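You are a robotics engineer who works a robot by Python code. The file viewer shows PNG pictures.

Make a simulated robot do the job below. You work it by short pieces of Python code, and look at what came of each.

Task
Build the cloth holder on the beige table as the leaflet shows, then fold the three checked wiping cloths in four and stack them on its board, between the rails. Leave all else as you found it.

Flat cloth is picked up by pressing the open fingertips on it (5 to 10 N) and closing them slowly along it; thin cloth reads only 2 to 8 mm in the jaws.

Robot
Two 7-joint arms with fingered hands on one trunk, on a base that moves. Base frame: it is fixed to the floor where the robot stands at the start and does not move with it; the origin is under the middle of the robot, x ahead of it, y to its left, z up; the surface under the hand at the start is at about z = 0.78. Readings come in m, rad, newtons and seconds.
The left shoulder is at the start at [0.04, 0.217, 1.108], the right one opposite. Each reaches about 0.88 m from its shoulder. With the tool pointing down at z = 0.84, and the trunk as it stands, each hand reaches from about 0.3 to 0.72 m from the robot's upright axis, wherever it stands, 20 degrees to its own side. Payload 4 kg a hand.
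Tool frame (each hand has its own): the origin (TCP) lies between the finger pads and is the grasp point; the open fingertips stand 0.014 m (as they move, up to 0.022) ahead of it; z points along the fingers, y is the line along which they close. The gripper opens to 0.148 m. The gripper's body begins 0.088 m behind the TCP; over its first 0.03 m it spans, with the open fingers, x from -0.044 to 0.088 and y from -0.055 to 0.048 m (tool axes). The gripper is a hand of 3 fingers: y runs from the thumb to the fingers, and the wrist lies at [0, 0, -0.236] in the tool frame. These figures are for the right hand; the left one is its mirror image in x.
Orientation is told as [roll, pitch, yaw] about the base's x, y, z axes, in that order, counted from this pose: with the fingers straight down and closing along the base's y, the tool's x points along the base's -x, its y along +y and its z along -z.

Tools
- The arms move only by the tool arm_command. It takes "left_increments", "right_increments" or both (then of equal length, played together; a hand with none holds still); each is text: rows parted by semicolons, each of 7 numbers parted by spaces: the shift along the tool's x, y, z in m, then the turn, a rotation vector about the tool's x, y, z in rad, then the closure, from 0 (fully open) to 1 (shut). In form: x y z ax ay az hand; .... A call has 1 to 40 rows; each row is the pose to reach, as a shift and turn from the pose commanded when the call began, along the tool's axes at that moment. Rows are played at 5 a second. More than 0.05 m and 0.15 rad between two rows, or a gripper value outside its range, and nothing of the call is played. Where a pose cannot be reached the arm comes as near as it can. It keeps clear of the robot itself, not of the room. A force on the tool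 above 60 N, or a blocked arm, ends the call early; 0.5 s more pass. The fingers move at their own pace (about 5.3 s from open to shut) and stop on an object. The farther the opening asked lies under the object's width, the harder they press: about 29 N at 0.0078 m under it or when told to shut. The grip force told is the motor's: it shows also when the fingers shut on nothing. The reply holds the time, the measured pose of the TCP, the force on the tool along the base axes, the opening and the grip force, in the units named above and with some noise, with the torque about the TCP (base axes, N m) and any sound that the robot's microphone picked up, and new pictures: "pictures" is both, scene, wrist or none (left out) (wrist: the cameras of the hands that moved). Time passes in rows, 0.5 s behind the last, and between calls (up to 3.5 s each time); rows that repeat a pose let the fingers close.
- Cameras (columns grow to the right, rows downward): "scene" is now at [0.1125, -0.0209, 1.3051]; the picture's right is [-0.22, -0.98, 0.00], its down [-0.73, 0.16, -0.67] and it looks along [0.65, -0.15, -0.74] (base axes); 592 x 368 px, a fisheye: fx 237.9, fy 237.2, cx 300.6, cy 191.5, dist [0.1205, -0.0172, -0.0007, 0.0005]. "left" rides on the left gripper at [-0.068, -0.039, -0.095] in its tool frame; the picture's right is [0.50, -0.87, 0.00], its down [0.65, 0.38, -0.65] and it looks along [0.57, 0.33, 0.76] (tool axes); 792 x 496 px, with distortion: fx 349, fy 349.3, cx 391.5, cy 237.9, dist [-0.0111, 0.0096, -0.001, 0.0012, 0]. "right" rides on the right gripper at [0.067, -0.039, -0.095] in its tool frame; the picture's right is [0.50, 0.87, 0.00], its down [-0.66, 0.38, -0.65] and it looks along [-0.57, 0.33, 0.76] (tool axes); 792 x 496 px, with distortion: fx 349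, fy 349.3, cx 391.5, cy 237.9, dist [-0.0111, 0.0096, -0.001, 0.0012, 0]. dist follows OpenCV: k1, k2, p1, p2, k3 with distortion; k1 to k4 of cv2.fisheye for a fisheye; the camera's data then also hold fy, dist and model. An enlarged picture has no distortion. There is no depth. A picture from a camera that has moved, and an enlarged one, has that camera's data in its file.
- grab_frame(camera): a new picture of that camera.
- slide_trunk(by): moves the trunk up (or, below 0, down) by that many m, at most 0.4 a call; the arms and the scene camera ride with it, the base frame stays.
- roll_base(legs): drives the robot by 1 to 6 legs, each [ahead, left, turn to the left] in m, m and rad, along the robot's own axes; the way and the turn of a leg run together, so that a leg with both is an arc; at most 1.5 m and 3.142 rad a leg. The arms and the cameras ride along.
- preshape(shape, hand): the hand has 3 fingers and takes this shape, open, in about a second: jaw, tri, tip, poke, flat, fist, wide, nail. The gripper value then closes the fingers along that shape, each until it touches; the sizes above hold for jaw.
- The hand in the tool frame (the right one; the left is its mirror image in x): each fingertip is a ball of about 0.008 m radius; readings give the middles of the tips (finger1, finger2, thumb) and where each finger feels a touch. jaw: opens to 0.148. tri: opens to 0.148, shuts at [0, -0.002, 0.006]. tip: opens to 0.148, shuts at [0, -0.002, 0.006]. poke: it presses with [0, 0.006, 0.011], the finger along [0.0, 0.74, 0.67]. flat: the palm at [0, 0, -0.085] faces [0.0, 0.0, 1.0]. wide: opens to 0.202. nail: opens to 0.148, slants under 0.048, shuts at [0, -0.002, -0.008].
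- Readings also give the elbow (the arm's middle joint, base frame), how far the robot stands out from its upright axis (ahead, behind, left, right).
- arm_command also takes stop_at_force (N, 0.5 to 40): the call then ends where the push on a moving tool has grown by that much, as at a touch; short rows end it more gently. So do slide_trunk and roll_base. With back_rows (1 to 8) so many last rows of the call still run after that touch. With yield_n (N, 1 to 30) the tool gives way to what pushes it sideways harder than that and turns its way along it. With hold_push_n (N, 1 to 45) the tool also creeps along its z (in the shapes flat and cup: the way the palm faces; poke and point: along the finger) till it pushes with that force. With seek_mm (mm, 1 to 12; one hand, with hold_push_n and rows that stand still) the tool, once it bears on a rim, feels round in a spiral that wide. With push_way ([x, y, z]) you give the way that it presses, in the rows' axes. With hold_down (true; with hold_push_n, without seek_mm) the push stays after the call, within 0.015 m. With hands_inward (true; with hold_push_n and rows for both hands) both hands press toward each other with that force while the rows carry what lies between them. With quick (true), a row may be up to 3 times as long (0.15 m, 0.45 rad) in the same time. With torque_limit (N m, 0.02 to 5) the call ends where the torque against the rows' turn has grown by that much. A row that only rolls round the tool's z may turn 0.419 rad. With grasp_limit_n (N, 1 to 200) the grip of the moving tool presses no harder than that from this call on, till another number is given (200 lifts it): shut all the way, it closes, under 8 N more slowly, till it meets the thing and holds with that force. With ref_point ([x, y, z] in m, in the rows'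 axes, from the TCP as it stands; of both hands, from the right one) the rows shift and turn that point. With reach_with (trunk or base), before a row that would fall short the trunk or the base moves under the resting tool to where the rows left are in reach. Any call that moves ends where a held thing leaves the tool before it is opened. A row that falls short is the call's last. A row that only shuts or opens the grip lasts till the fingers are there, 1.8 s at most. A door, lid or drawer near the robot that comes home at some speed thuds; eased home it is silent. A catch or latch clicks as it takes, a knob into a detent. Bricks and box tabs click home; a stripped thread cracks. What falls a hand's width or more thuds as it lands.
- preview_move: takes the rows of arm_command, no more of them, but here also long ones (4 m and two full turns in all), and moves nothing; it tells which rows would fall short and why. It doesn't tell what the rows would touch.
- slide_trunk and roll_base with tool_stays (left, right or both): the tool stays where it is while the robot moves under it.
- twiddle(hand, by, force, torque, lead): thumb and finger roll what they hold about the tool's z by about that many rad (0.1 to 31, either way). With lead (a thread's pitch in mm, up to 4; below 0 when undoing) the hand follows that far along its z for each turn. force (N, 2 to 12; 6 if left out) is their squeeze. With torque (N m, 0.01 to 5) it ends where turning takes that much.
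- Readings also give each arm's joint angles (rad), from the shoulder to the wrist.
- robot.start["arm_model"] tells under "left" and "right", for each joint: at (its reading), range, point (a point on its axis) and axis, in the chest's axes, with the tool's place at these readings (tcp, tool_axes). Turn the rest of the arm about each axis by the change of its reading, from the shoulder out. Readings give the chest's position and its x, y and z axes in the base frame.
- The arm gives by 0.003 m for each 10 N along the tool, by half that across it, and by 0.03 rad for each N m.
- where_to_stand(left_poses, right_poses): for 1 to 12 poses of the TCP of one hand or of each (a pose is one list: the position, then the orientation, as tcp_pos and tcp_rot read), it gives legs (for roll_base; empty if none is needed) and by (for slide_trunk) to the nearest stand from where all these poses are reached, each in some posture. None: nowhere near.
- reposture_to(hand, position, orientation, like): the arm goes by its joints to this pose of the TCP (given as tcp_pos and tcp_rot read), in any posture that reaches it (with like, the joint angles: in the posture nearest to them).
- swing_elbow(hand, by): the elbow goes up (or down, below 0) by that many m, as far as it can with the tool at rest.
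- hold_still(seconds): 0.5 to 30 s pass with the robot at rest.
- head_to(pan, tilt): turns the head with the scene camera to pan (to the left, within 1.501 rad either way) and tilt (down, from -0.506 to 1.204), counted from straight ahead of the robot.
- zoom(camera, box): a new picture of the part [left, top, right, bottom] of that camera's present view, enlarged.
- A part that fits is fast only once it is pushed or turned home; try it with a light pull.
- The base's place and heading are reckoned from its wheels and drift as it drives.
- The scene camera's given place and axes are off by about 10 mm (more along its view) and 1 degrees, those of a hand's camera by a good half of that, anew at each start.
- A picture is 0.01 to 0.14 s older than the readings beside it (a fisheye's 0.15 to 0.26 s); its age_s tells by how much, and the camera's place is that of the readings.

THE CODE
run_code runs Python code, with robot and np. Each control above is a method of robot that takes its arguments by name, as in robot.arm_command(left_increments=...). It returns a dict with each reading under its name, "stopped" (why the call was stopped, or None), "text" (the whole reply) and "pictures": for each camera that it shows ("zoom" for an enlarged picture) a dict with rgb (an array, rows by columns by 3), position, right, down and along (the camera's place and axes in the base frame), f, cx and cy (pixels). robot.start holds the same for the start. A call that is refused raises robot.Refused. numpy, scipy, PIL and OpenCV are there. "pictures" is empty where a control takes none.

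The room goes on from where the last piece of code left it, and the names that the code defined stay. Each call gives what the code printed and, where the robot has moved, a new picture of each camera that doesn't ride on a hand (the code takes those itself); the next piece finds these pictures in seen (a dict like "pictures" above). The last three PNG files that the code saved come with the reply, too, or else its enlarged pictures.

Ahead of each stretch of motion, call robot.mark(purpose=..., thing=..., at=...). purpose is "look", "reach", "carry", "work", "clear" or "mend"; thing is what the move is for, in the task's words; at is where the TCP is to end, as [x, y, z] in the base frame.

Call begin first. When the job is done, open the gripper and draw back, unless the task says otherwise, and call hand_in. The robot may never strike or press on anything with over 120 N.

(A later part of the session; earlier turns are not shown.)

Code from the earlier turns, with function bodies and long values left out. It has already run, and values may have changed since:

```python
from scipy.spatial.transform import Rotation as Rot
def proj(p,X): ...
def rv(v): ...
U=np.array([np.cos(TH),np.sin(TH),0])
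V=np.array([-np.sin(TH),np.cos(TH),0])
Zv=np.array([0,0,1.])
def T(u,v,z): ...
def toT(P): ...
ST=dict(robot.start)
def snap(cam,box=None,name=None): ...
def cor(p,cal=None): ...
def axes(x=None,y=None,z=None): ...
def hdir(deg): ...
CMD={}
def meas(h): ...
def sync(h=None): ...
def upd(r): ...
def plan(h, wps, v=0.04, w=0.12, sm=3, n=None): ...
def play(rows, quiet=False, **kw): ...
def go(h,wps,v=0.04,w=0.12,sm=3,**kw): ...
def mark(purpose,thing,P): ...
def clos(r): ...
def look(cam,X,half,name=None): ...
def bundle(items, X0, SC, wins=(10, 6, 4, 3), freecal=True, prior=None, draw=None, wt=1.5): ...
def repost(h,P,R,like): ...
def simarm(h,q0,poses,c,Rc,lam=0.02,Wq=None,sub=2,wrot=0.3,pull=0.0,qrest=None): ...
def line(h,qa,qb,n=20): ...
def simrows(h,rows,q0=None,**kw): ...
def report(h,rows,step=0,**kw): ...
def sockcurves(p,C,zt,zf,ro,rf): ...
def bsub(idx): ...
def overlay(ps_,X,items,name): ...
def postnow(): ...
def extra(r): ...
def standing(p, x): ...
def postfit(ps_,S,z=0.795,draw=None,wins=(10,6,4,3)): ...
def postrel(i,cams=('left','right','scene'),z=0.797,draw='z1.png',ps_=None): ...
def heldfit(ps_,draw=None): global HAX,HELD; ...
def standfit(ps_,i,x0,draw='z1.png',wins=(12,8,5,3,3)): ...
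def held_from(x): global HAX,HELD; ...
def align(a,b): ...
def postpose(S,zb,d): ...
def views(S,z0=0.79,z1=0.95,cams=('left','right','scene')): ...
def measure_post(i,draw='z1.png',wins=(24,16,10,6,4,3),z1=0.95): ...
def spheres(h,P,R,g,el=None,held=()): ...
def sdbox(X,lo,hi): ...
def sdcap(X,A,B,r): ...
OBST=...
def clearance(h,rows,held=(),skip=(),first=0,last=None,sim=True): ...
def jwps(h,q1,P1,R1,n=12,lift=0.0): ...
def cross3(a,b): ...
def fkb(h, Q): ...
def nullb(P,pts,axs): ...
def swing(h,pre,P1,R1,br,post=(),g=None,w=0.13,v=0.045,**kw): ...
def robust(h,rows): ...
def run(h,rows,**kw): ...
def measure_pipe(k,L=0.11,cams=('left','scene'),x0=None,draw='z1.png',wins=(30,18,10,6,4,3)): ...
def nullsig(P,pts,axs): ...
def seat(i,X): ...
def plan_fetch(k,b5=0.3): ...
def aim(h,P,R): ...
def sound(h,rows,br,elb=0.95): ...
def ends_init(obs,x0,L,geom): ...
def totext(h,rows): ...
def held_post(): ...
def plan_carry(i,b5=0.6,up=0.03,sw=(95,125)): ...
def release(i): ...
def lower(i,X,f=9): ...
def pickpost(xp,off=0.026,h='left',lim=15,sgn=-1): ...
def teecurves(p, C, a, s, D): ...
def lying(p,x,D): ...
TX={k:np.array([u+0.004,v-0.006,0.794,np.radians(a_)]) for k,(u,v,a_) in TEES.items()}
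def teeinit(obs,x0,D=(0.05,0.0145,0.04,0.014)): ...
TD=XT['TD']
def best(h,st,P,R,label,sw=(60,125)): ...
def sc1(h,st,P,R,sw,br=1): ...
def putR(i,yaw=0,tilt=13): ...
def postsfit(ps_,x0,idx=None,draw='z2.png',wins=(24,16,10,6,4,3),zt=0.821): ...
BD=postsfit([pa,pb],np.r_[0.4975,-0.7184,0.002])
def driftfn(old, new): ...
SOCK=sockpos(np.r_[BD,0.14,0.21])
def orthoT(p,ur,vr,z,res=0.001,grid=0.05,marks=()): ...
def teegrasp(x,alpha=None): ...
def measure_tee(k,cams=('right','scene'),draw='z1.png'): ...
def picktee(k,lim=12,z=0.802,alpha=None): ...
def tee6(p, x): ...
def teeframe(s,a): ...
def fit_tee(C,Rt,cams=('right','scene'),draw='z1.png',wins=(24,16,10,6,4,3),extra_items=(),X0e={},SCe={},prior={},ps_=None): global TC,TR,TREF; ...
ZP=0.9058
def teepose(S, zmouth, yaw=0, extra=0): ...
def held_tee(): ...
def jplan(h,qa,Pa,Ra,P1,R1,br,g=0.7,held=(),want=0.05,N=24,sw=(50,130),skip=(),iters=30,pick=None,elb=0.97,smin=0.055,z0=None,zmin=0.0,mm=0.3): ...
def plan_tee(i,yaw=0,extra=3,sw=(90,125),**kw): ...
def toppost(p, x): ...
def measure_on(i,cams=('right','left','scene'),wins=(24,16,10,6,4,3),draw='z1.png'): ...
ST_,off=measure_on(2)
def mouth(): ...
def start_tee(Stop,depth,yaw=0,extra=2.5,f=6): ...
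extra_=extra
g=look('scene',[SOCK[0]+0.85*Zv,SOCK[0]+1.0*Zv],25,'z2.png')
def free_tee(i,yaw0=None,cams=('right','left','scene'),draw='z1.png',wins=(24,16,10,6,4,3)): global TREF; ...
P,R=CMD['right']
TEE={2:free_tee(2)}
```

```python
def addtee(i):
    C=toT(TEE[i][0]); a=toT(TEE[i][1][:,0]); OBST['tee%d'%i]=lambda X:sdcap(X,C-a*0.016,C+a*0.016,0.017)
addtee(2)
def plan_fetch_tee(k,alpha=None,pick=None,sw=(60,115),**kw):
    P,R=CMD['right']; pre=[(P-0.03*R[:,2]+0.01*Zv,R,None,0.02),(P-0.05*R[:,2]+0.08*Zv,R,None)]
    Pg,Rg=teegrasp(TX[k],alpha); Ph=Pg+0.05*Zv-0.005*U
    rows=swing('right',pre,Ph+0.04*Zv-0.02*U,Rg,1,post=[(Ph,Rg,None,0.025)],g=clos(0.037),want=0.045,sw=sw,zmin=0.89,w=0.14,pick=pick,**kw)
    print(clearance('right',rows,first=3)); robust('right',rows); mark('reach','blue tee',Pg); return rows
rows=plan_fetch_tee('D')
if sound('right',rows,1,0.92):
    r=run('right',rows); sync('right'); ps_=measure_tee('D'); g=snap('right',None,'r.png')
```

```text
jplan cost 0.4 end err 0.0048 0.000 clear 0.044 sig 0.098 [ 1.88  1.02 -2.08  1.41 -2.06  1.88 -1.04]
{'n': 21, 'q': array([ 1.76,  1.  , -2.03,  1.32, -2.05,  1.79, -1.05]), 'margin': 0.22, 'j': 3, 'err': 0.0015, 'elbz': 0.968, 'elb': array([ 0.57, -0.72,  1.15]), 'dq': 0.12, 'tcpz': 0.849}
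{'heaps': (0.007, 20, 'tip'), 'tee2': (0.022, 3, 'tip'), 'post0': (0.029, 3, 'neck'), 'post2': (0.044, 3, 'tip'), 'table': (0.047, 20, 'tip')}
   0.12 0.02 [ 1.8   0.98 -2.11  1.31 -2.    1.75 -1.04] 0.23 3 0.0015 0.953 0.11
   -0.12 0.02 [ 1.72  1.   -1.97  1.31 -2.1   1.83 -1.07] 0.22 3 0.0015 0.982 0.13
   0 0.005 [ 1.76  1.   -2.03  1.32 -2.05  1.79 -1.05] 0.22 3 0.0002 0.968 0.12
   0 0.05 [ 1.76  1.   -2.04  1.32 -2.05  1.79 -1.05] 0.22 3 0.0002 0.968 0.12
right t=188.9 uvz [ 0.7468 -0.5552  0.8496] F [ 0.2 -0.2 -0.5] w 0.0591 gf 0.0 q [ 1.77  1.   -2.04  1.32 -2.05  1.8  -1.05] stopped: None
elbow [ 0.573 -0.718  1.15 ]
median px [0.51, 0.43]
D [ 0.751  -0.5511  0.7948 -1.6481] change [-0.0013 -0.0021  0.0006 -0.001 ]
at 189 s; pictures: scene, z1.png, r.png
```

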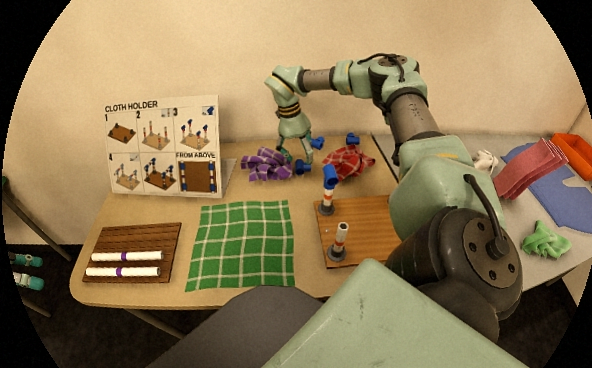

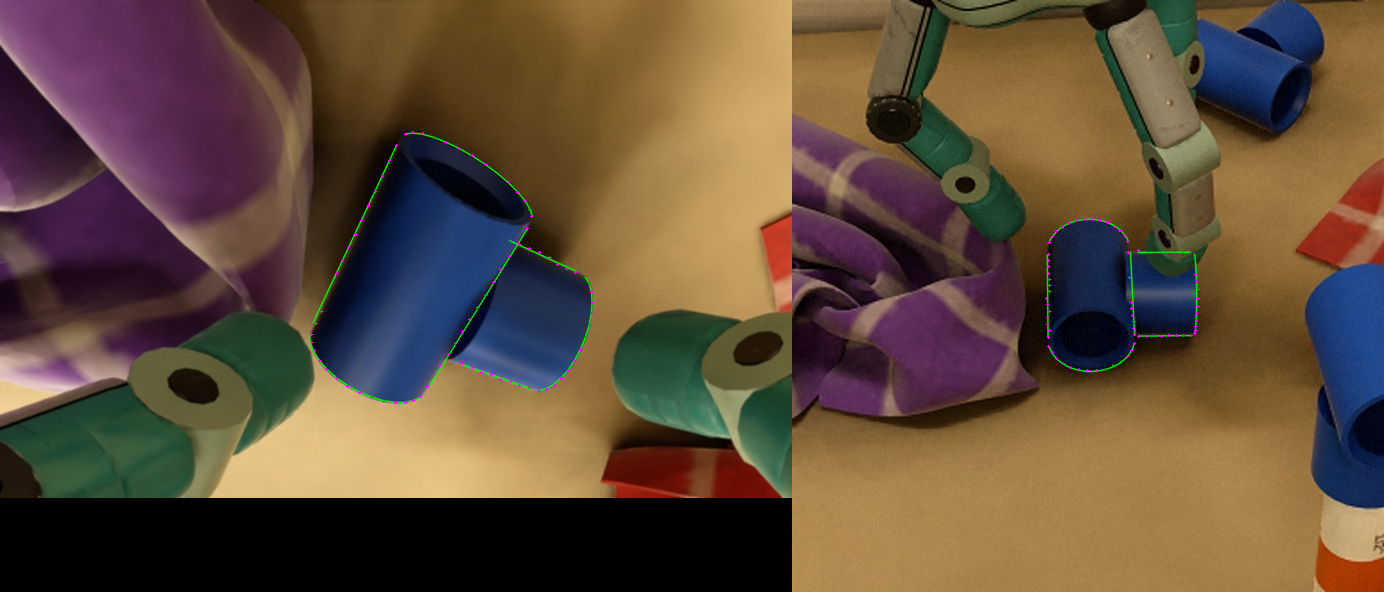

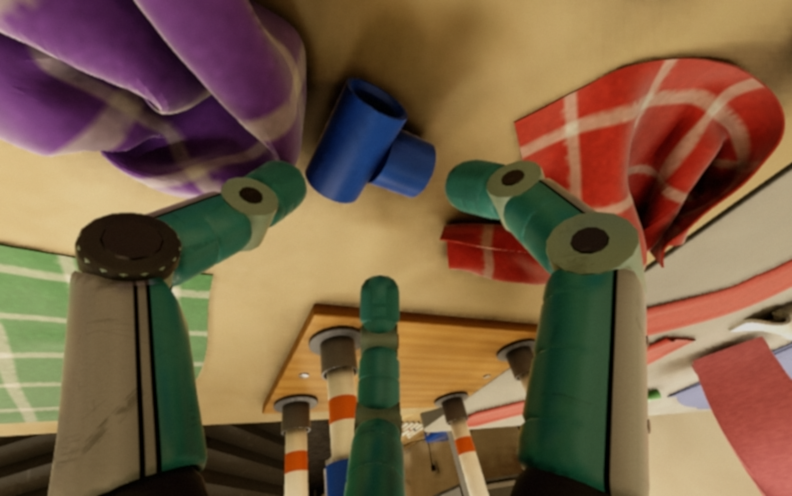

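```python
def picktee(k,lim=12,z=0.8025,alpha=None,near=False):
    Pg,R=teegrasp(TX[k],alpha); Pg[2]=z; s=hdir(np.degrees(TX[k][3]))
    wp=[(Pg+0.026*Zv+0.009*s,R,None,0.012),(Pg+0.014*Zv+0.003*s,R,None,0.008),(Pg+0.0015*s,R,None,0.008)] if near else [(Pg+0.028*Zv,R,None,0.012),(Pg,R,None,0.01)]
    r=go('right',wp,sm=1,stop_at_force=6)
    P=CMD['right'][0]
    r=play({'right':[(P,R,clos(0.031)),(P,R,1.0),(P,R,1.0)]},grasp_limit_n=lim); print(ST['right_fingertips'],ST['right_touch'])
    return fit_tee(T(*TX[k][:3]),teeframe(s,R[:,0]))
ps_,X_=picktee('D',near=True)
```

```text
right t=191.6 uvz [ 0.7503 -0.5582  0.8047] F [0.6 0.2 4. ] w 0.0591 gf 0.0 q [ 1.66  0.99 -2.01  1.28 -2.03  1.68 -1.02] stopped: None
right t=193.3 uvz [ 0.7504 -0.559   0.8035] F [ 0.2 -0.2  2.2] w 0.0403 gf 12.1 q [ 1.65  0.99 -2.01  1.28 -2.03  1.68 -1.02] stopped: None
[[0.021, 0.014, 0.0055], [-0.0193, 0.0136, 0.0035], [0.0, -0.0275, 0.0051]] [[0.0185, 0.0112, 0.007], [-0.017, 0.0091, 0.0058], [-0.0001, -0.0227, 0.0062]]
median px [0.4, 0.65]
tee at [ 0.7504 -0.5546  0.7954] bar [ 0.9951 -0.0978 -0.0123] stem [-0.0975 -0.995   0.0222] sd [0.0005 0.0005 0.0005 0.0048 0.0081 0.0036]
in tool [-0.0003 -0.006   0.0071] bar [0.9997 0.0198 0.0146] stem [-0.0222  0.9829  0.1827]
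at 193 s; pictures: scene, z1.png
```

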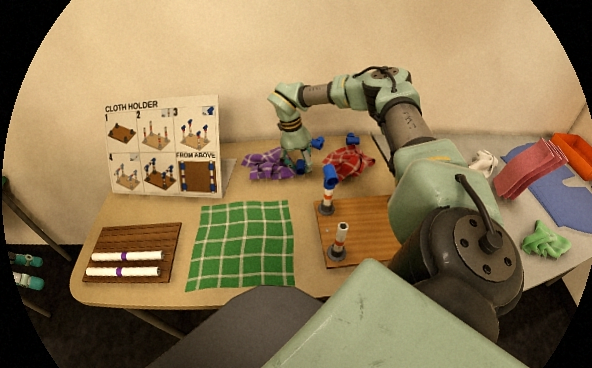

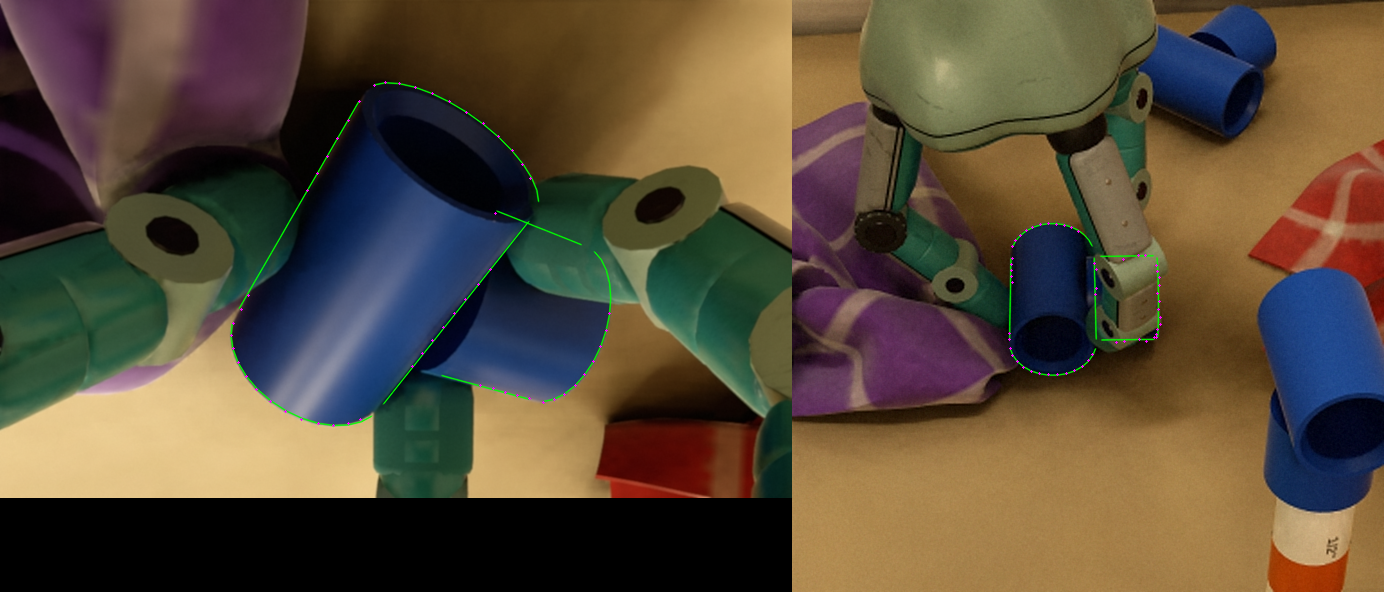

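```python
P,R=CMD['right']; mark('carry','blue tee',teepose(SOCK[3],ZP-0.02,0,1)[0])
r=go('right',[(P+0.03*Zv,R,None,0.015),(P+0.07*Zv,R,None,0.03)],sm=2); sync('right')
P,R=meas('right'); ps_,X_=fit_tee(P+R@TC,R@TR,cams=('right','scene','left'))
```

```text
right t=195.0 uvz [ 0.7506 -0.5598  0.8722] F [ 0.3 -0.4 -1.3] w 0.0399 gf 11.7 q [ 1.82  1.   -2.05  1.31 -2.06  1.85 -1.1 ] stopped: None
median px [0.62, 0.7, 0.27]
tee at [ 0.7506 -0.5553  0.8633] bar [ 0.995  -0.0994  0.0096] stem [-0.0996 -0.9947  0.0267] sd [0.0005 0.0005 0.0005 0.0032 0.0043 0.003 ]
in tool [-0.0003 -0.0063  0.0077] bar [ 0.9996  0.0269 -0.0061] stem [-0.0253  0.9827  0.1833]
at 195 s; pictures: scene, z1.png
```

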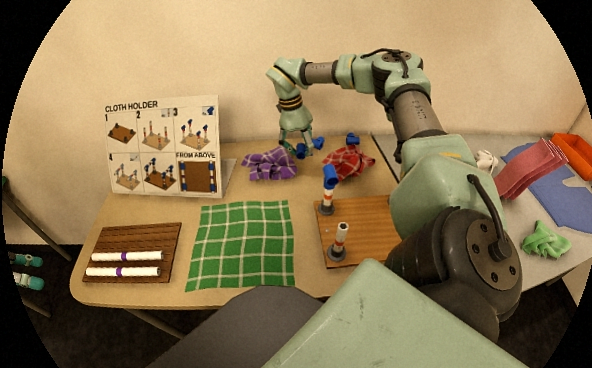

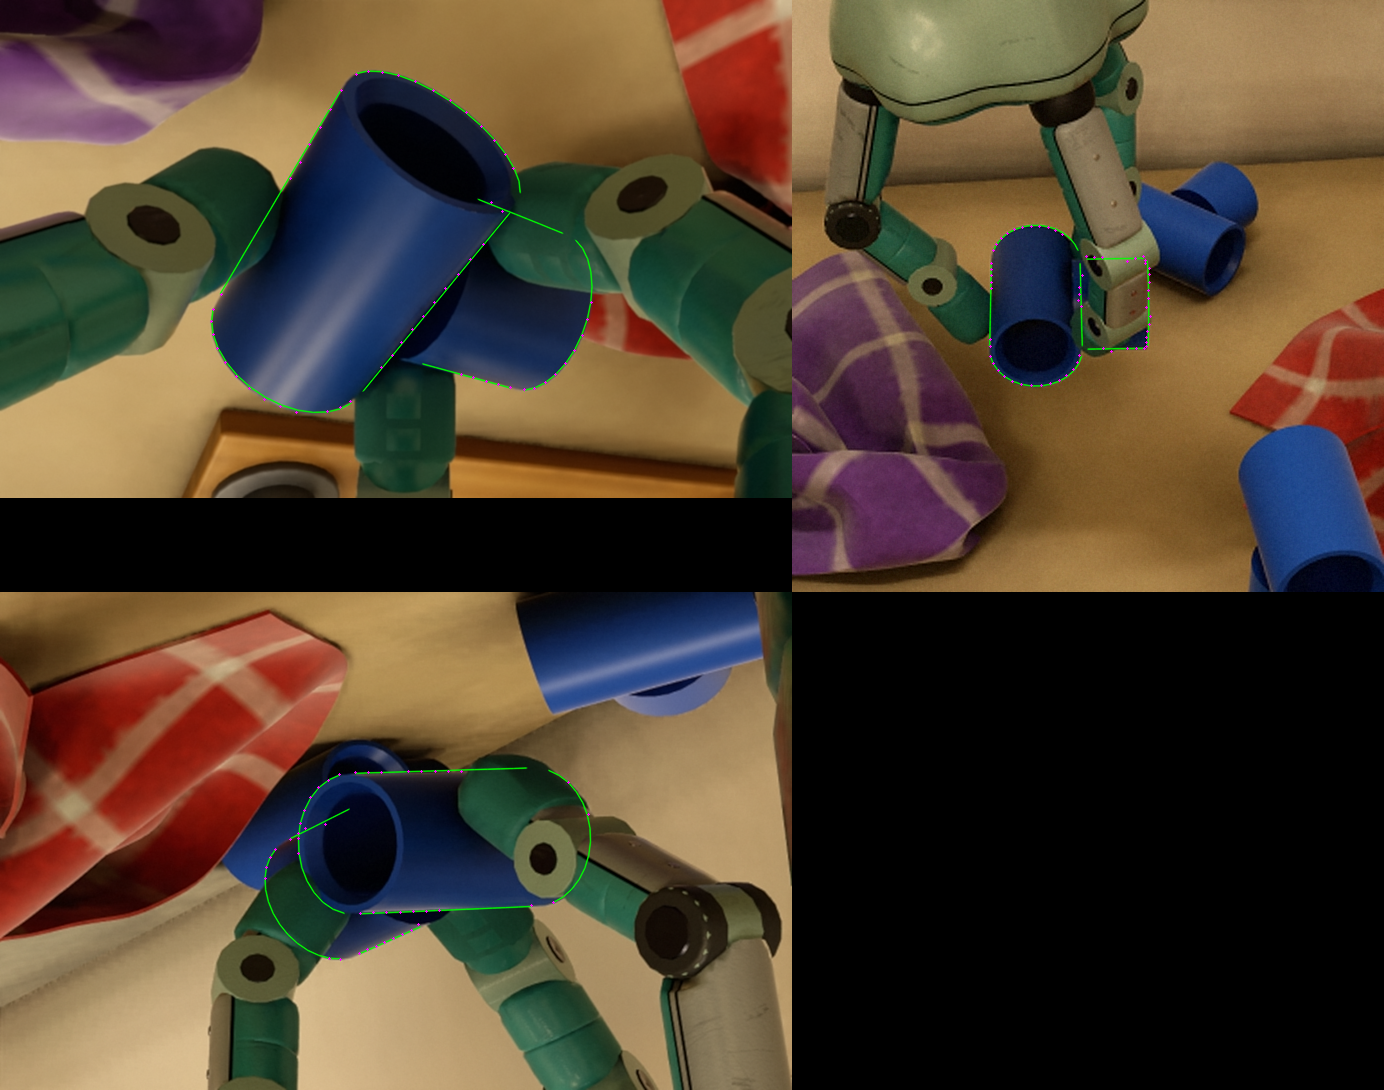

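```python
def plan_tee(i,yaw=0,extra=1,sw=(90,125),up=0.09,zh=0.05,**kw):
    P,R=CMD['right']; P1,R1=teepose(SOCK[i],ZP+zh,yaw,extra); P2,_=teepose(SOCK[i],ZP+0.013,yaw,extra)
    pre=[(P+0.03*Zv-0.003*U,R,None,0.02),(P+0.09*Zv-0.04*U,R,None)] if up>0.05 else [(P+up*Zv,R,None)]
    rows=swing('right',pre,P1,R1,1,post=[(P2,R1,None,0.02)],held=held_tee(),want=0.04,sw=sw,zmin=0.89,w=0.14,**kw)
    print(clearance('right',rows,held_tee(),first=4),'turn',max(Rot.from_matrix(R.T@x[1]).magnitude() for x in rows)); robust('right',rows); mark('carry','blue tee',teepose(SOCK[i],ZP-0.022,yaw,extra)[0])
    end=plan('right',[(r_[0],r_[1],None) for r_ in rows]+[(P2-0.034*Zv,R1,None)],sm=0,w=0.15,v=0.05); print('to the end',report('right',end),clearance('right',end,first=len(end)-1)); return rows
rows=plan_tee(3,up=0.03,mm=0.2); report('right',rows,3)
```

```text
jplan cost 1.5 end err 0.0048 0.001 clear 0.033 sig 0.087 [ 1.71  2.39 -1.93  2.34 -0.7   1.04 -1.87]
{'n': 22, 'q': array([ 1.76,  2.41, -2.07,  2.31, -0.75,  1.05, -1.95]), 'margin': 0.16, 'j': 2, 'err': 0.0017, 'elbz': 1.06, 'elb': array([ 0.2 , -1.  ,  1.06]), 'dq': 0.15, 'tcpz': 0.875}
{'post3': (-0.001, 21, 'tee'), 'post1': (0.031, 21, 'wrist'), 'tee2': (0.038, 13, 'tee'), 'heaps': (0.05, 4, 'tee')} turn 1.6344378078134376
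   0.12 0.02 [ 1.83  2.44 -2.07  2.31 -0.83  1.09 -1.88] 0.13 2 0.0017 1.04 0.15
   -0.12 0.02 [ 1.69  2.38 -2.07  2.31 -0.68  1.01 -2.02] 0.18 2 0.0017 1.077 0.15
   0 0.005 [ 1.76  2.41 -2.07  2.31 -0.75  1.05 -1.95] 0.16 2 0.0002 1.06 0.15
   0 0.05 [ 1.76  2.41 -2.07  2.31 -0.76  1.05 -1.94] 0.16 2 0.0003 1.059 0.15
to the end {'n': 16, 'q': array([ 1.81,  2.4 , -2.2 ,  2.26, -0.79,  1.04, -2.02]), 'margin': 0.16, 'j': 2, 'err': 0.0019, 'elbz': 1.045, 'elb': array([ 0.21, -1.  ,  1.05]), 'dq': 0.18, 'tcpz': 0.892} {'post3': (-0.01, 15, 'tip'), 'post1': (-0.001, 15, 'wrist')}
0 [ 1.83  1.   -2.05  1.31 -2.06  1.86 -1.11] tcp [ 0.751 -0.56   0.875] el [ 0.57 -0.72  1.16]
3 [ 1.84  1.11 -1.97  1.3  -1.9   1.84 -1.24] tcp [ 0.737 -0.562  0.893] el [ 0.56 -0.76  1.16]
6 [ 1.75  1.31 -1.83  1.32 -1.58  1.71 -1.41] tcp [ 0.716 -0.571  0.9  ] el [ 0.53 -0.82  1.13]
9 [ 1.68  1.53 -1.76  1.4  -1.21  1.58 -1.62] tcp [ 0.688 -0.593  0.936] el [ 0.49 -0.88  1.12]
12 [ 1.72  1.81 -1.81  1.57 -0.83  1.44 -1.85] tcp [ 0.643 -0.631  0.986] el [ 0.41 -0.95  1.11]
15 [ 1.8   2.2  -1.89  1.98 -0.65  1.25 -1.92] tcp [ 0.535 -0.649  1.007] el [ 0.28 -0.99  1.07]
18 [ 1.73  2.41 -1.96  2.33 -0.72  1.06 -1.88] tcp [ 0.434 -0.618  0.979] el [ 0.2  -1.    1.07]
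21 [ 1.76  2.41 -2.07  2.31 -0.75  1.05 -1.95] tcp [ 0.431 -0.617  0.951] el [ 0.2  -1.    1.06]
21 [ 1.76  2.41 -2.07  2.31 -0.75  1.05 -1.95] tcp [ 0.431 -0.617  0.951] el [ 0.2  -1.    1.06]
at 195 s; pictures: none, as the robot has not moved
```

```python
r=run('right',rows); sync('right'); ST_,off=measure_on(3)
```

```text
right t=200.3 uvz [ 0.4304 -0.6168  0.9501] F [-3.   2.6 -0.9] w 0.0399 gf 12.2 q [ 1.74  2.39 -2.08  2.3  -0.74  1.03 -1.97] stopped: None
elbow [ 0.206 -0.998  1.063]
median px [0.37, 0.48, 0.47, 0.86, 0.58, 0.44]
tee at [ 0.4308 -0.6079  0.9559] bar [ 1.     -0.0055  0.0015] stem [ 0.0015 -0.0096 -1.    ] sd [0.0004 0.0004 0.0001 0.0028 0.0031 0.004 ]
in tool [ 0.0009 -0.0074  0.0076] bar [ 0.9992  0.032  -0.024 ] stem [-0.0268  0.981   0.1919]
post top [ 0.4291 -0.6096  0.0161 -0.006 ] mouth-top [0.0018 0.0014 0.0133]
at 200 s; pictures: scene, z1.png
```

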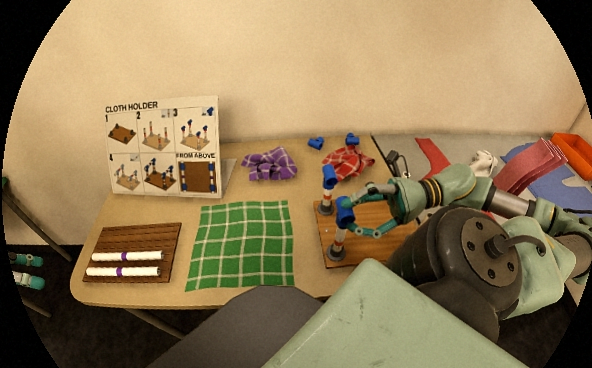

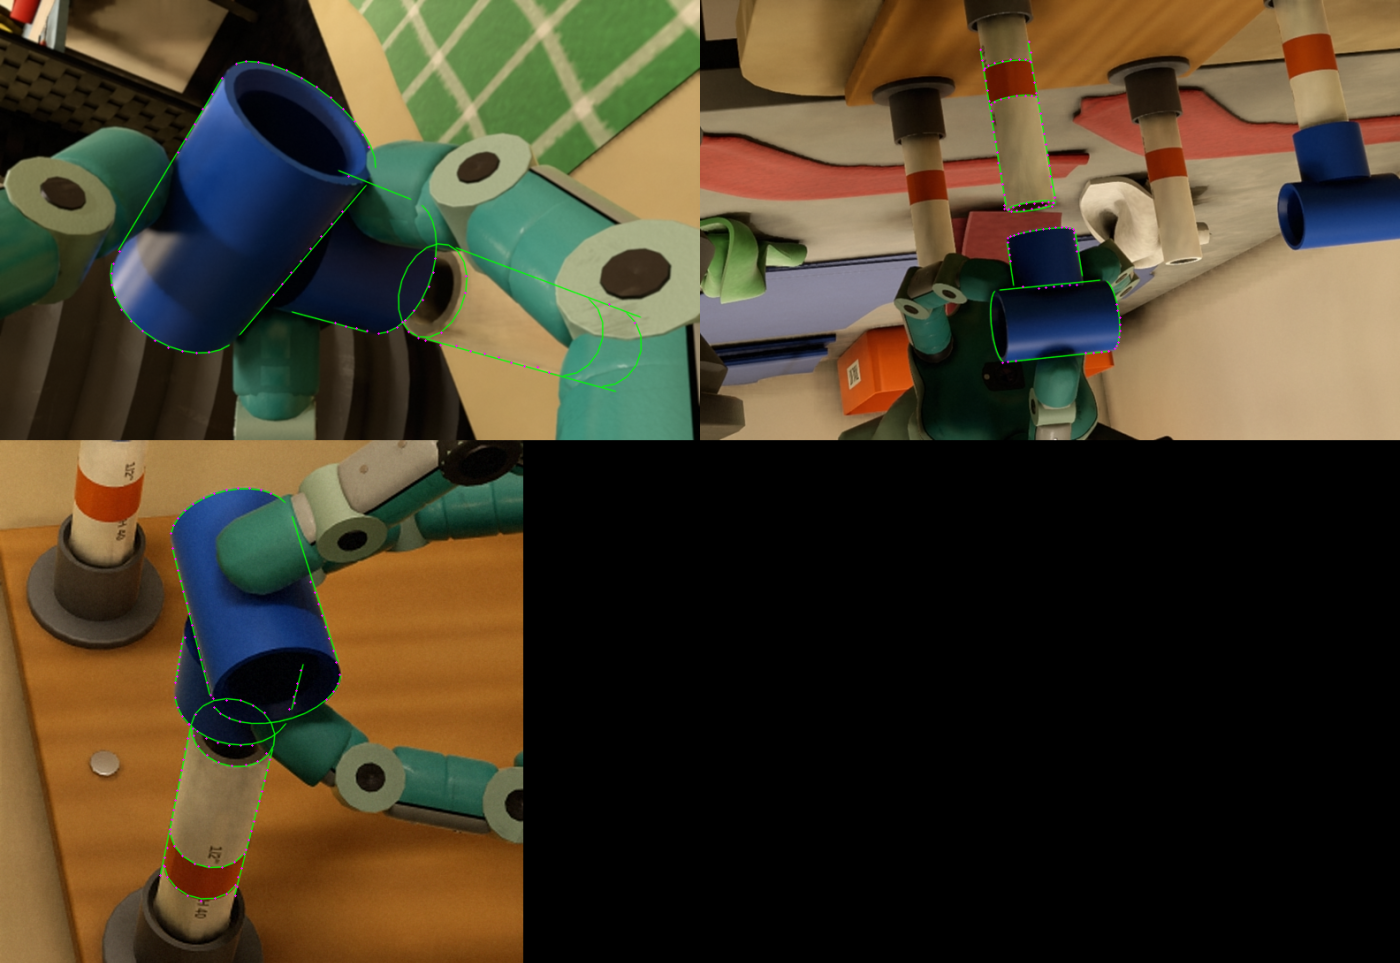

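```python
r=start_tee(ST_,0.025,extra=0.7,f=7)
d=ZP-mouth()[2]
if d>0.018:
    P,R=CMD['right']; mark('clear','blue tee',P-0.06*R[:,2]+0.06*Zv); Pn=np.r_[P[:2],meas('right')[0][2]+0.0005]
    r=play({'right':[(Pn,R,clos(0.042))]*2}); sync('right'); TEE[3]=free_tee(3); addtee(3)
    rows=plan_fetch_tee('B',alpha=13)
```

```text
right t=203.7 uvz [ 0.4292 -0.6177  0.9145] F [-2.8  2.4  2.6] w 0.0389 gf 12.3 q [ 1.8   2.37 -2.22  2.24 -0.77  1.05 -2.06] stopped: stopped in row 12 (right hand): the force on the tool changed by as much as was asked; the commanded pose now lies on the row's line, as far along as the tool got
mouth-top [ 0.0004  0.0006 -0.0223]
{'stops so far': 1}
right t=205.2 uvz [ 0.4291 -0.6174  0.914 ] F [-2.7  2.7 -0.9] w 0.0677 gf 0.1 q [ 1.8   2.37 -2.22  2.24 -0.77  1.04 -2.06] stopped: None
median px [0.68, 0.6, 0.62, 0.59, 0.56, 0.8]
tee 3 [ 0.4292 -0.6091  0.9218] yaw to board 0.3 pitch -0.3 stem [-0.0045 -0.0058 -1.    ] post [ 0.4289 -0.6089  0.0073  0.0076]
jplan cost 4.4 end err 0.0030 0.003 clear 0.032 sig 0.064 [ 1.46  1.01 -1.35  0.92 -2.55  1.93 -2.42]
{'n': 23, 'q': array([ 1.38,  0.93, -1.29,  0.72, -2.52,  1.81, -2.46]), 'margin': 0.13, 'j': 2, 'err': 0.002, 'elbz': 1.048, 'elb': array([ 0.57, -0.69,  1.09]), 'dq': 0.17, 'tcpz': 0.849}
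{'wall': (0.014, 22, 'pip'), 'heaps': (0.023, 22, 'tip'), 'tee3': (0.026, 3, 'tip'), 'post1': (0.035, 3, 'palm'), 'table': (0.046, 22, 'tip'), 'post3': (0.047, 3, 'tip'), 'tee2': (0.047, 10, 'tip')}
   0.12 0.02 [ 1.41  0.93 -1.35  0.71 -2.47  1.78 -2.45] 0.11 2 0.002 1.033 0.16
   -0.12 0.02 [ 1.36  0.93 -1.23  0.71 -2.58  1.83 -2.48] 0.15 2 0.002 1.063 0.18
   0 0.005 [ 1.38  0.93 -1.29  0.72 -2.52  1.81 -2.46] 0.13 2 0.0002 1.048 0.17
   0 0.05 [ 1.38  0.93 -1.29  0.72 -2.52  1.8  -2.46] 0.13 2 0.0007 1.048 0.17
at 205 s; pictures: scene, z1.png
```

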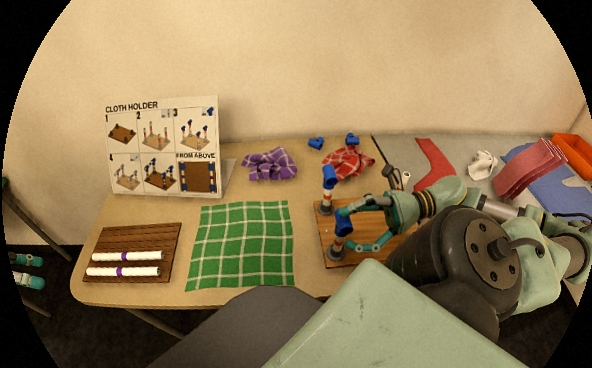

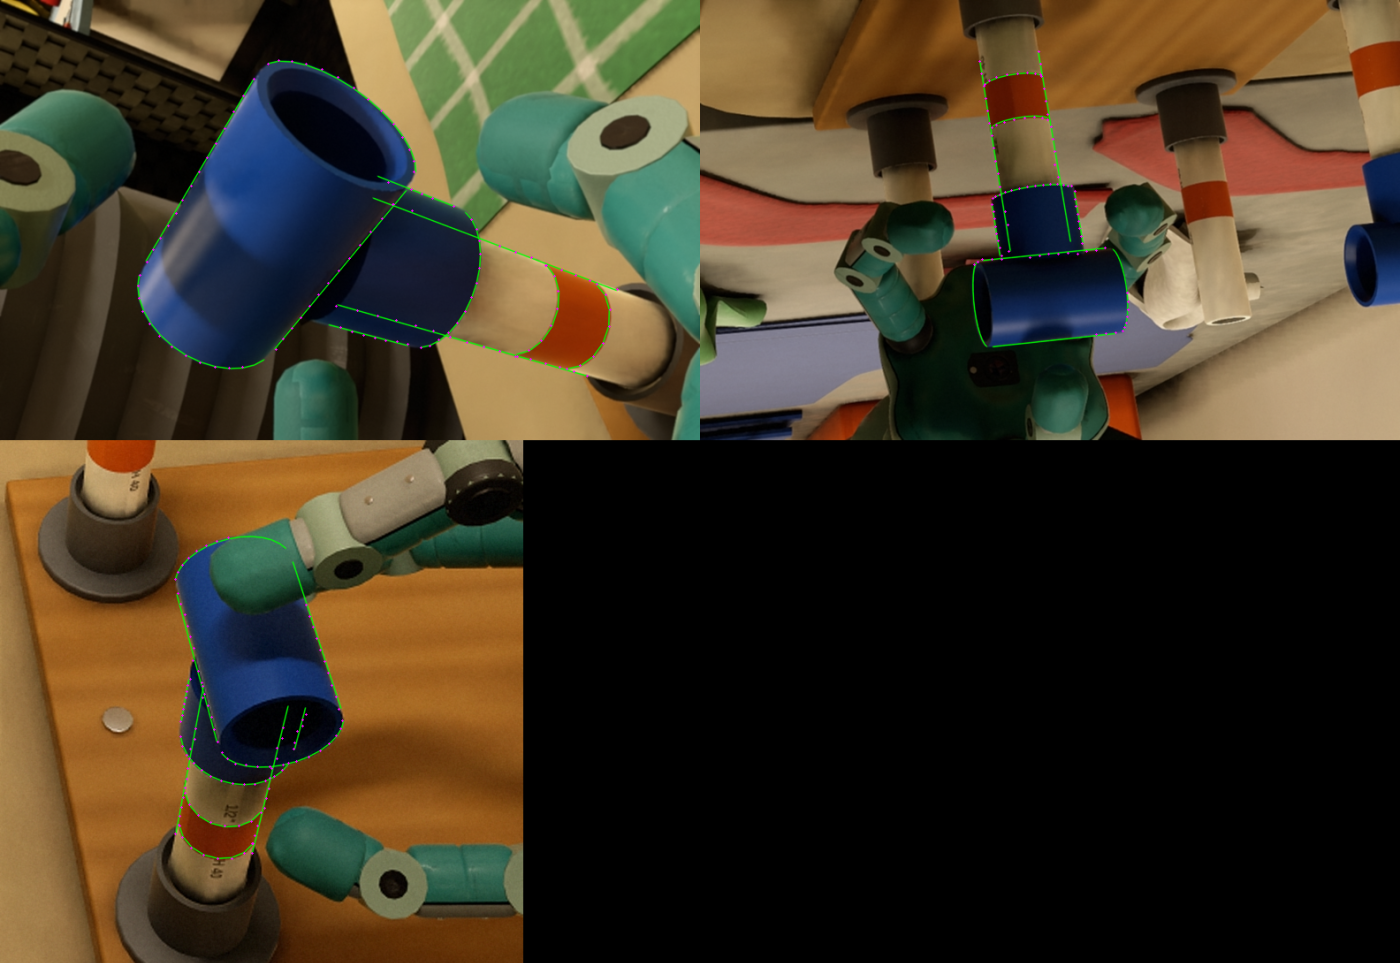

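```python
r=run('right',rows); sync('right'); ps_=measure_tee('B')
Pg,R=teegrasp(TX['B'],13); Pg[2]=0.8025; rr_=plan('right',[(Pg,R,None)]); print(report('right',rr_),clearance('right',rr_))
```

```text
right t=211.2 uvz [ 0.8785 -0.6253  0.8502] F [ 0.4 -0.5 -0.4] w 0.0571 gf 0.1 q [ 1.4   0.94 -1.3   0.74 -2.52  1.82 -2.45] stopped: None
elbow [ 0.576 -0.695  1.086]
median px [0.41, 0.21]
B [ 0.8785 -0.6239  0.7946 -0.7651] change [ 0.0005 -0.0031  0.0006 -0.0066]
{'n': 5, 'q': array([ 1.3 ,  0.89, -1.25,  0.61, -2.48,  1.68, -2.45]), 'margin': 0.35, 'j': 5, 'err': 0.0007, 'elbz': 1.063, 'elb': array([ 0.58, -0.68,  1.06]), 'dq': 0.06, 'tcpz': 0.803} {'table': (-0.001, 4, 'tip'), 'wall': (0.008, 3, 'pip'), 'heaps': (0.009, 4, 'dip')}
at 211 s; pictures: scene, z1.png
```

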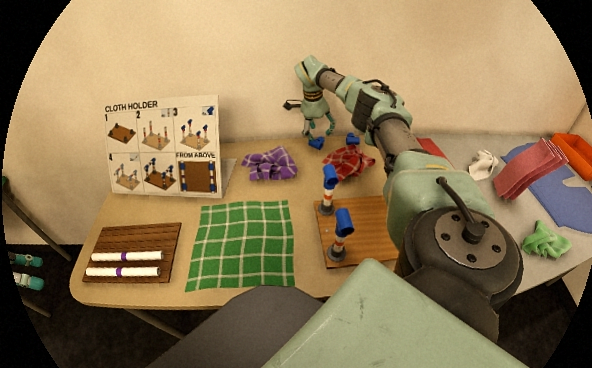

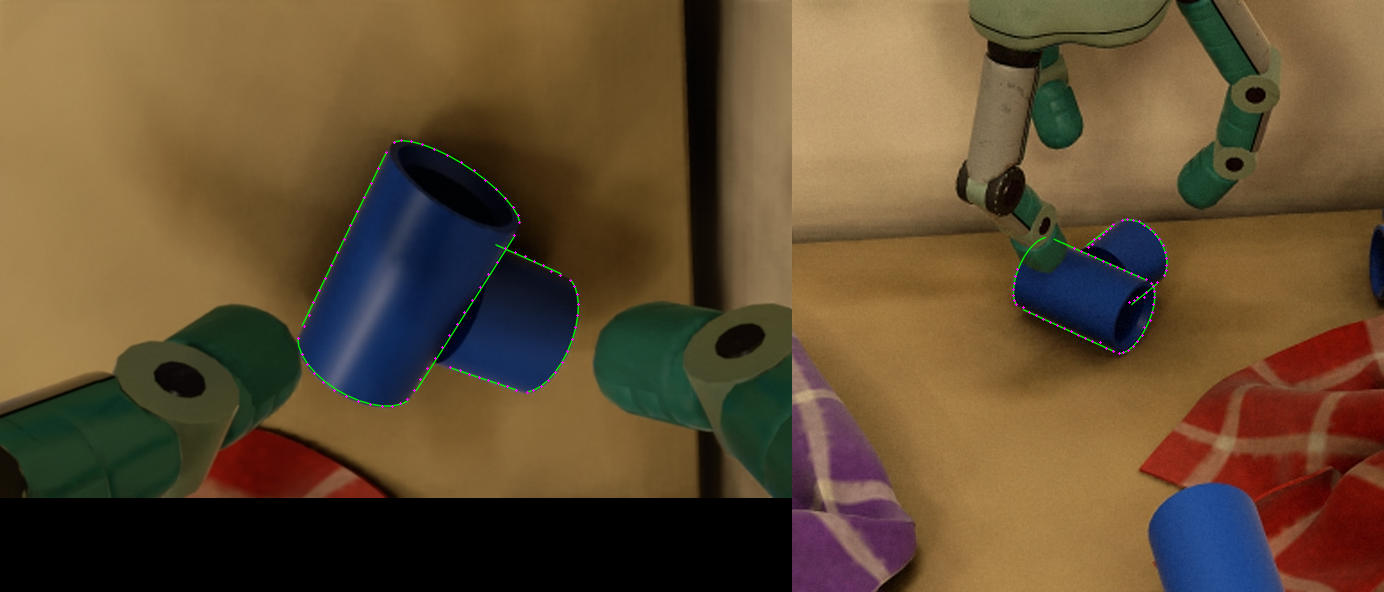

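```python
ps_,X_=picktee('B',alpha=13)
rows=plan_tee(1,extra=0.5,mm=0.2,elb=0.96); report('right',rows,3)
```

```text
right t=213.6 uvz [ 0.8837 -0.6292  0.8036] F [ 0.3 -0.9  0.5] w 0.0571 gf 0.0 q [ 1.31  0.89 -1.26  0.61 -2.47  1.68 -2.45] stopped: None
right t=215.3 uvz [ 0.8837 -0.6292  0.8036] F [ 0.7 -1.1  0.7] w 0.0396 gf 9.9 q [ 1.31  0.89 -1.26  0.61 -2.47  1.68 -2.45] stopped: None
[[0.0211, 0.0142, 0.005], [-0.0198, 0.0134, 0.0034], [0.0002, -0.0287, 0.0052]] [[0.0192, 0.0095, 0.0055], [-0.0177, 0.0093, 0.0056], [0.0009, -0.023, 0.007]]
median px [0.53, 0.31]
tee at [ 0.8798 -0.6267  0.7959] bar [0.6978 0.7159 0.0235] stem [ 0.7153 -0.6982  0.0303] sd [0.0005 0.0005 0.0005 0.0095 0.0055 0.0047]
in tool [-0.0009 -0.0062  0.0065] bar [ 0.9997  0.0162 -0.0204] stem [-0.012   0.981   0.1934]
jplan cost 1.9 end err 0.0049 0.001 clear 0.032 sig 0.066 [ 1.36  2.41 -1.91  1.65 -0.75  1.95 -2.73]
{'n': 22, 'q': array([ 1.41,  2.38, -2.02,  1.62, -0.77,  1.94, -2.79]), 'margin': 0.17, 'j': 2, 'err': 0.0019, 'elbz': 1.064, 'elb': array([ 0.21, -1.  ,  1.15]), 'dq': 0.18, 'tcpz': 0.804}
{'post1': (-0.001, 21, 'tee'), 'post0': (0.041, 13, 'pip'), 'heaps': (0.042, 4, 'tee'), 'wall': (0.058, 4, 'pip')} turn 1.7286724778687366
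   0.12 0.02 [ 1.33  2.35 -2.04  1.62 -0.7   1.93 -2.87] 0.13 7 0.0019 1.06 0.19
   -0.12 0.02 [ 1.5   2.41 -1.99  1.62 -0.84  1.96 -2.72] 0.15 2 0.0019 1.069 0.18
   0 0.005 [ 1.41  2.38 -2.02  1.62 -0.77  1.94 -2.79] 0.17 2 0.0002 1.064 0.18
   0 0.05 [ 1.42  2.38 -2.01  1.62 -0.78  1.94 -2.79] 0.17 2 0.0005 1.064 0.19
to the end {'n': 16, 'q': array([ 1.47,  2.35, -2.12,  1.57, -0.79,  1.92, -2.84]), 'margin': 0.16, 'j': 7, 'err': 0.002, 'elbz': 1.084, 'elb': array([ 0.22, -1.  ,  1.13]), 'dq': 0.22, 'tcpz': 0.847} {'post1': (-0.011, 15, 'tip')}
0 [ 1.31  0.89 -1.27  0.61 -2.47  1.68 -2.45] tcp [ 0.883 -0.629  0.804] el [ 0.58 -0.68  1.06]
3 [ 1.41  1.03 -1.32  0.93 -2.52  1.89 -2.39] tcp [ 0.859 -0.629  0.866] el [ 0.57 -0.73  1.09]
6 [ 1.38  1.31 -1.21  1.17 -2.26  1.99 -2.42] tcp [ 0.792 -0.671  0.904] el [ 0.53 -0.82  1.11]
9 [ 1.25  1.56 -1.17  1.28 -1.76  1.98 -2.52] tcp [ 0.705 -0.7    0.931] el [ 0.48 -0.89  1.12]
12 [ 1.2   1.77 -1.34  1.36 -1.25  1.98 -2.65] tcp [ 0.619 -0.72   0.961] el [ 0.42 -0.94  1.14]
15 [ 1.26  2.08 -1.63  1.49 -0.89  1.98 -2.72] tcp [ 0.533 -0.781  0.991] el [ 0.32 -0.98  1.17]
18 [ 1.36  2.39 -1.93  1.64 -0.76  1.96 -2.76] tcp [ 0.438 -0.825  0.979] el [ 0.21 -1.    1.16]
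21 [ 1.41  2.38 -2.02  1.62 -0.77  1.94 -2.79] tcp [ 0.434 -0.826  0.951] el [ 0.21 -1.    1.15]
21 [ 1.41  2.38 -2.02  1.62 -0.77  1.94 -2.79] tcp [ 0.434 -0.826  0.951] el [ 0.21 -1.    1.15]
at 215 s; pictures: scene, z1.png
```

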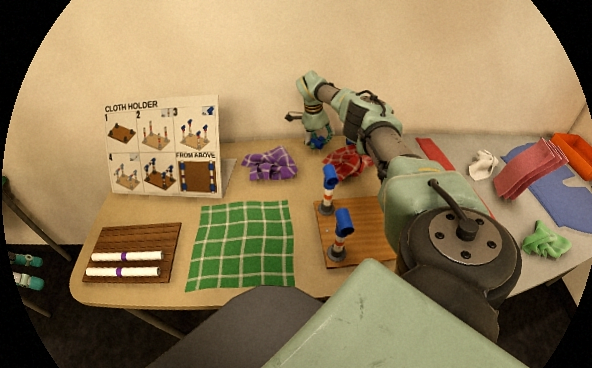

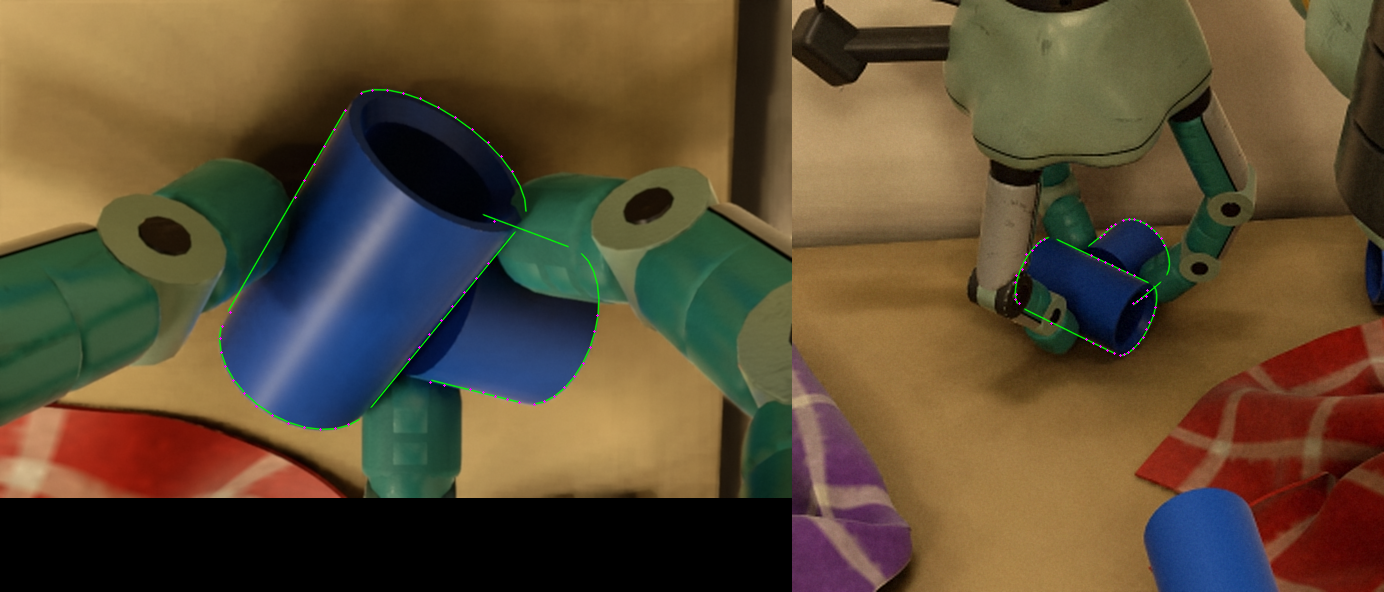

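```python
r=run('right',rows); sync('right')
ST_,off=measure_on(1,cams=('right','left'))
print(ST_,off)
```

```text
right t=220.5 uvz [ 0.4343 -0.8285  0.9505] F [-2.6  2.7 -0.5] w 0.0393 gf 8.4 q [ 1.43  2.38 -2.02  1.61 -0.79  1.94 -2.78] stopped: None
elbow [ 0.207 -1.003  1.142]
median px [0.6, 0.35, 0.31, 0.68]
tee at [ 0.4332 -0.8199  0.9567] bar [ 0.9999  0.0083 -0.0069] stem [-0.0068 -0.0131 -0.9999] sd [0.0005 0.0005 0.0001 0.0049 0.0049 0.0133]
in tool [-0.0007 -0.0078  0.0072] bar [ 0.9993  0.0231 -0.028 ] stem [-0.0173  0.9813  0.1918]
post top [ 0.4302 -0.8189  0.0026 -0.0059] mouth-top [ 0.0027 -0.0014  0.0141]
[ 0.6022 -0.7022  0.    ] [ 0.0027 -0.0014  0.0141]
at 221 s; pictures: scene, z1.png
```

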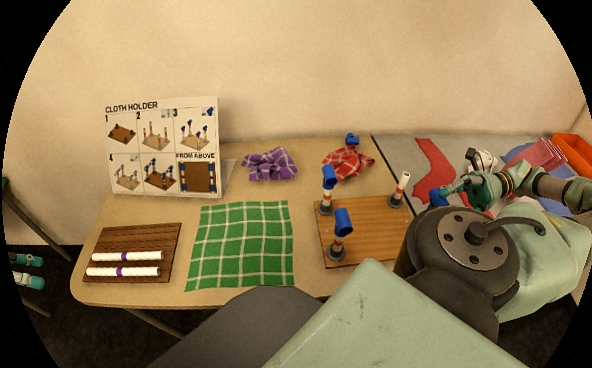

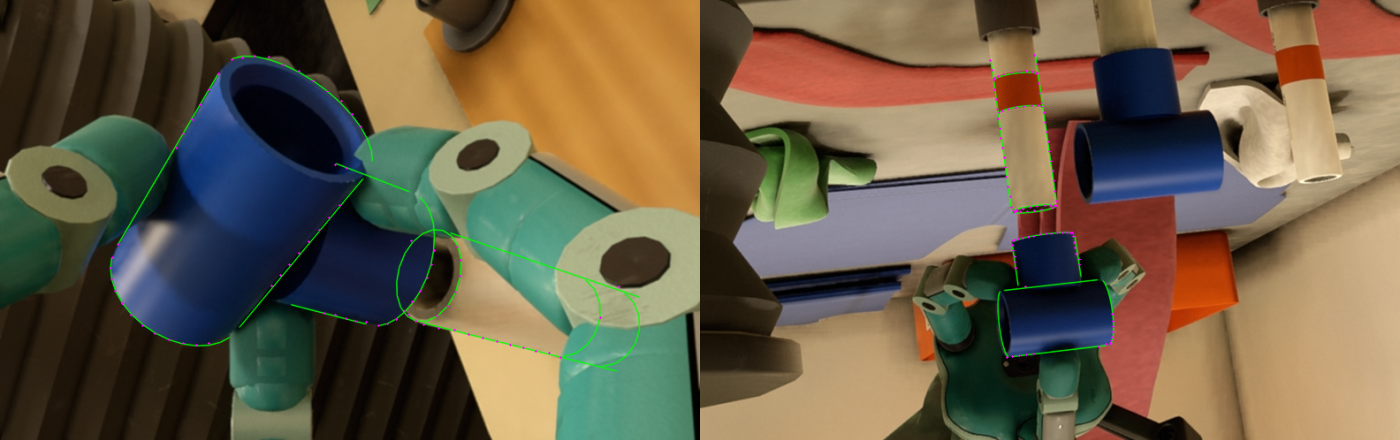

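```python
import inspect
res_=start_tee(ST_,0.025,extra=0.5,f=7)
print(res_ if not isinstance(res_,dict) else res_.get('stopped'))
print(toT(mouth()) if True else '')
```

```text
right t=223.6 uvz [ 0.4321 -0.8262  0.9134] F [-3.1  3.2  4.2] w 0.0399 gf 11.8 q [ 1.52  2.35 -2.14  1.57 -0.81  1.92 -2.83] stopped: None
mouth-top [ 0.0007  0.001  -0.023 ]
{'stops so far': 1}
None
[ 0.4309 -0.8179  0.8828]
at 224 s; pictures: scene
```

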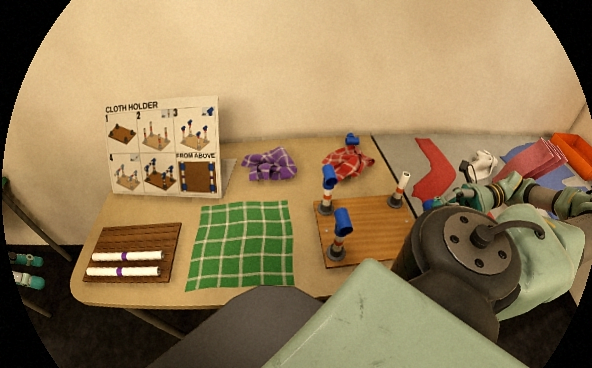

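```python
P0_,R0_=CMD['right']
mark('work','press the tee home on the post',P0_-0.005*Zv)
r=go('right',[(P0_-0.012*Zv,R0_,None,0.0015)],sm=1,stop_at_force=30,grasp_limit_n=200); extra_(r); print(r['text'][:600])
```

```text
off by right 0.0097 0.023
right t=225.8 uvz [ 0.4321 -0.825   0.9088] F [-2.9  1.9 21.9] w 0.0422 gf 29.4 q [ 1.54  2.34 -2.17  1.54 -0.81  1.93 -2.85] stopped: None
{'stops so far': 1}
clock: 225.8
left_tcp_pos: [0.2553, 0.017, 0.9998]
left_tcp_rot: [0.19, 0.551, 2.456]
left_wrist_force: [1.8, -0.4, 1.4]
left_wrist_torque: [0.13, 0.29, -0.11]
left_gripper_width: 0.1472
left_gripper_force: 0.0
left_shape: jaw
left_fingertips: [[-0.0714, 0.0417, 0.0066], [0.0722, 0.0404, 0.0056], [0.0002, -0.0823, 0.0061]]
left_joint angles: [2.131, 0.848, -2.199, 1.651, -1.066, 1.501, -0.04]
left_elbow: [-0.066, 0.023, 1.245]
right_tcp_pos: [0.6054, -0.7077, 0.9088]
right_tcp_rot: [-1.391, 0.019, -2.878]
right_wrist_force: [-3.3, 1.2, 21.9]
right_wrist_torque: [0.26, 0.07, -0.47]
right_grippe
at 226 s; pictures: scene
```

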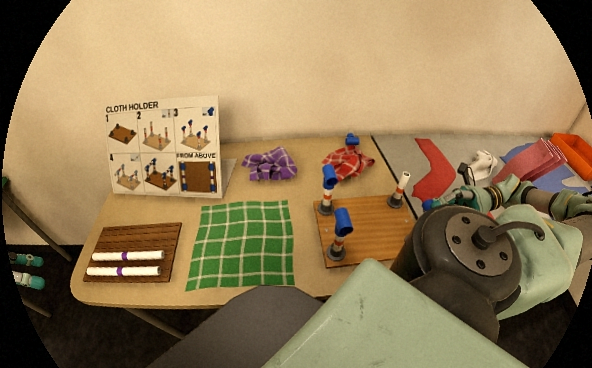

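```python
r=go('right',[(P0_-0.019*Zv,R0_,None,0.0015)],sm=1,stop_at_force=13); extra_(r)
print({k:r[k] for k in r if 'touch' in k or 'right_fing' in k or 'sound' in k})
snap('right',None,'z1.png')
```

```text
off by right 0.0143 0.033
right t=227.2 uvz [ 0.4323 -0.8242  0.9063] F [-2.9  0.7 32.7] w 0.0419 gf 28.9 q [ 1.56  2.34 -2.19  1.53 -0.81  1.94 -2.86] stopped: None
{'stops so far': 1}
{'right_fingertips': [[0.0189, 0.0045, 0.0035], [-0.0194, 0.0037, 0.0037], [-0.0004, -0.0356, 0.0074]], 'right_touch': [[0.0159, 0.0029, 0.0069], [-0.0151, 0.002, 0.0067], [0.0002, -0.0317, 0.0064]]}
at 227 s; pictures: scene, z1.png
```

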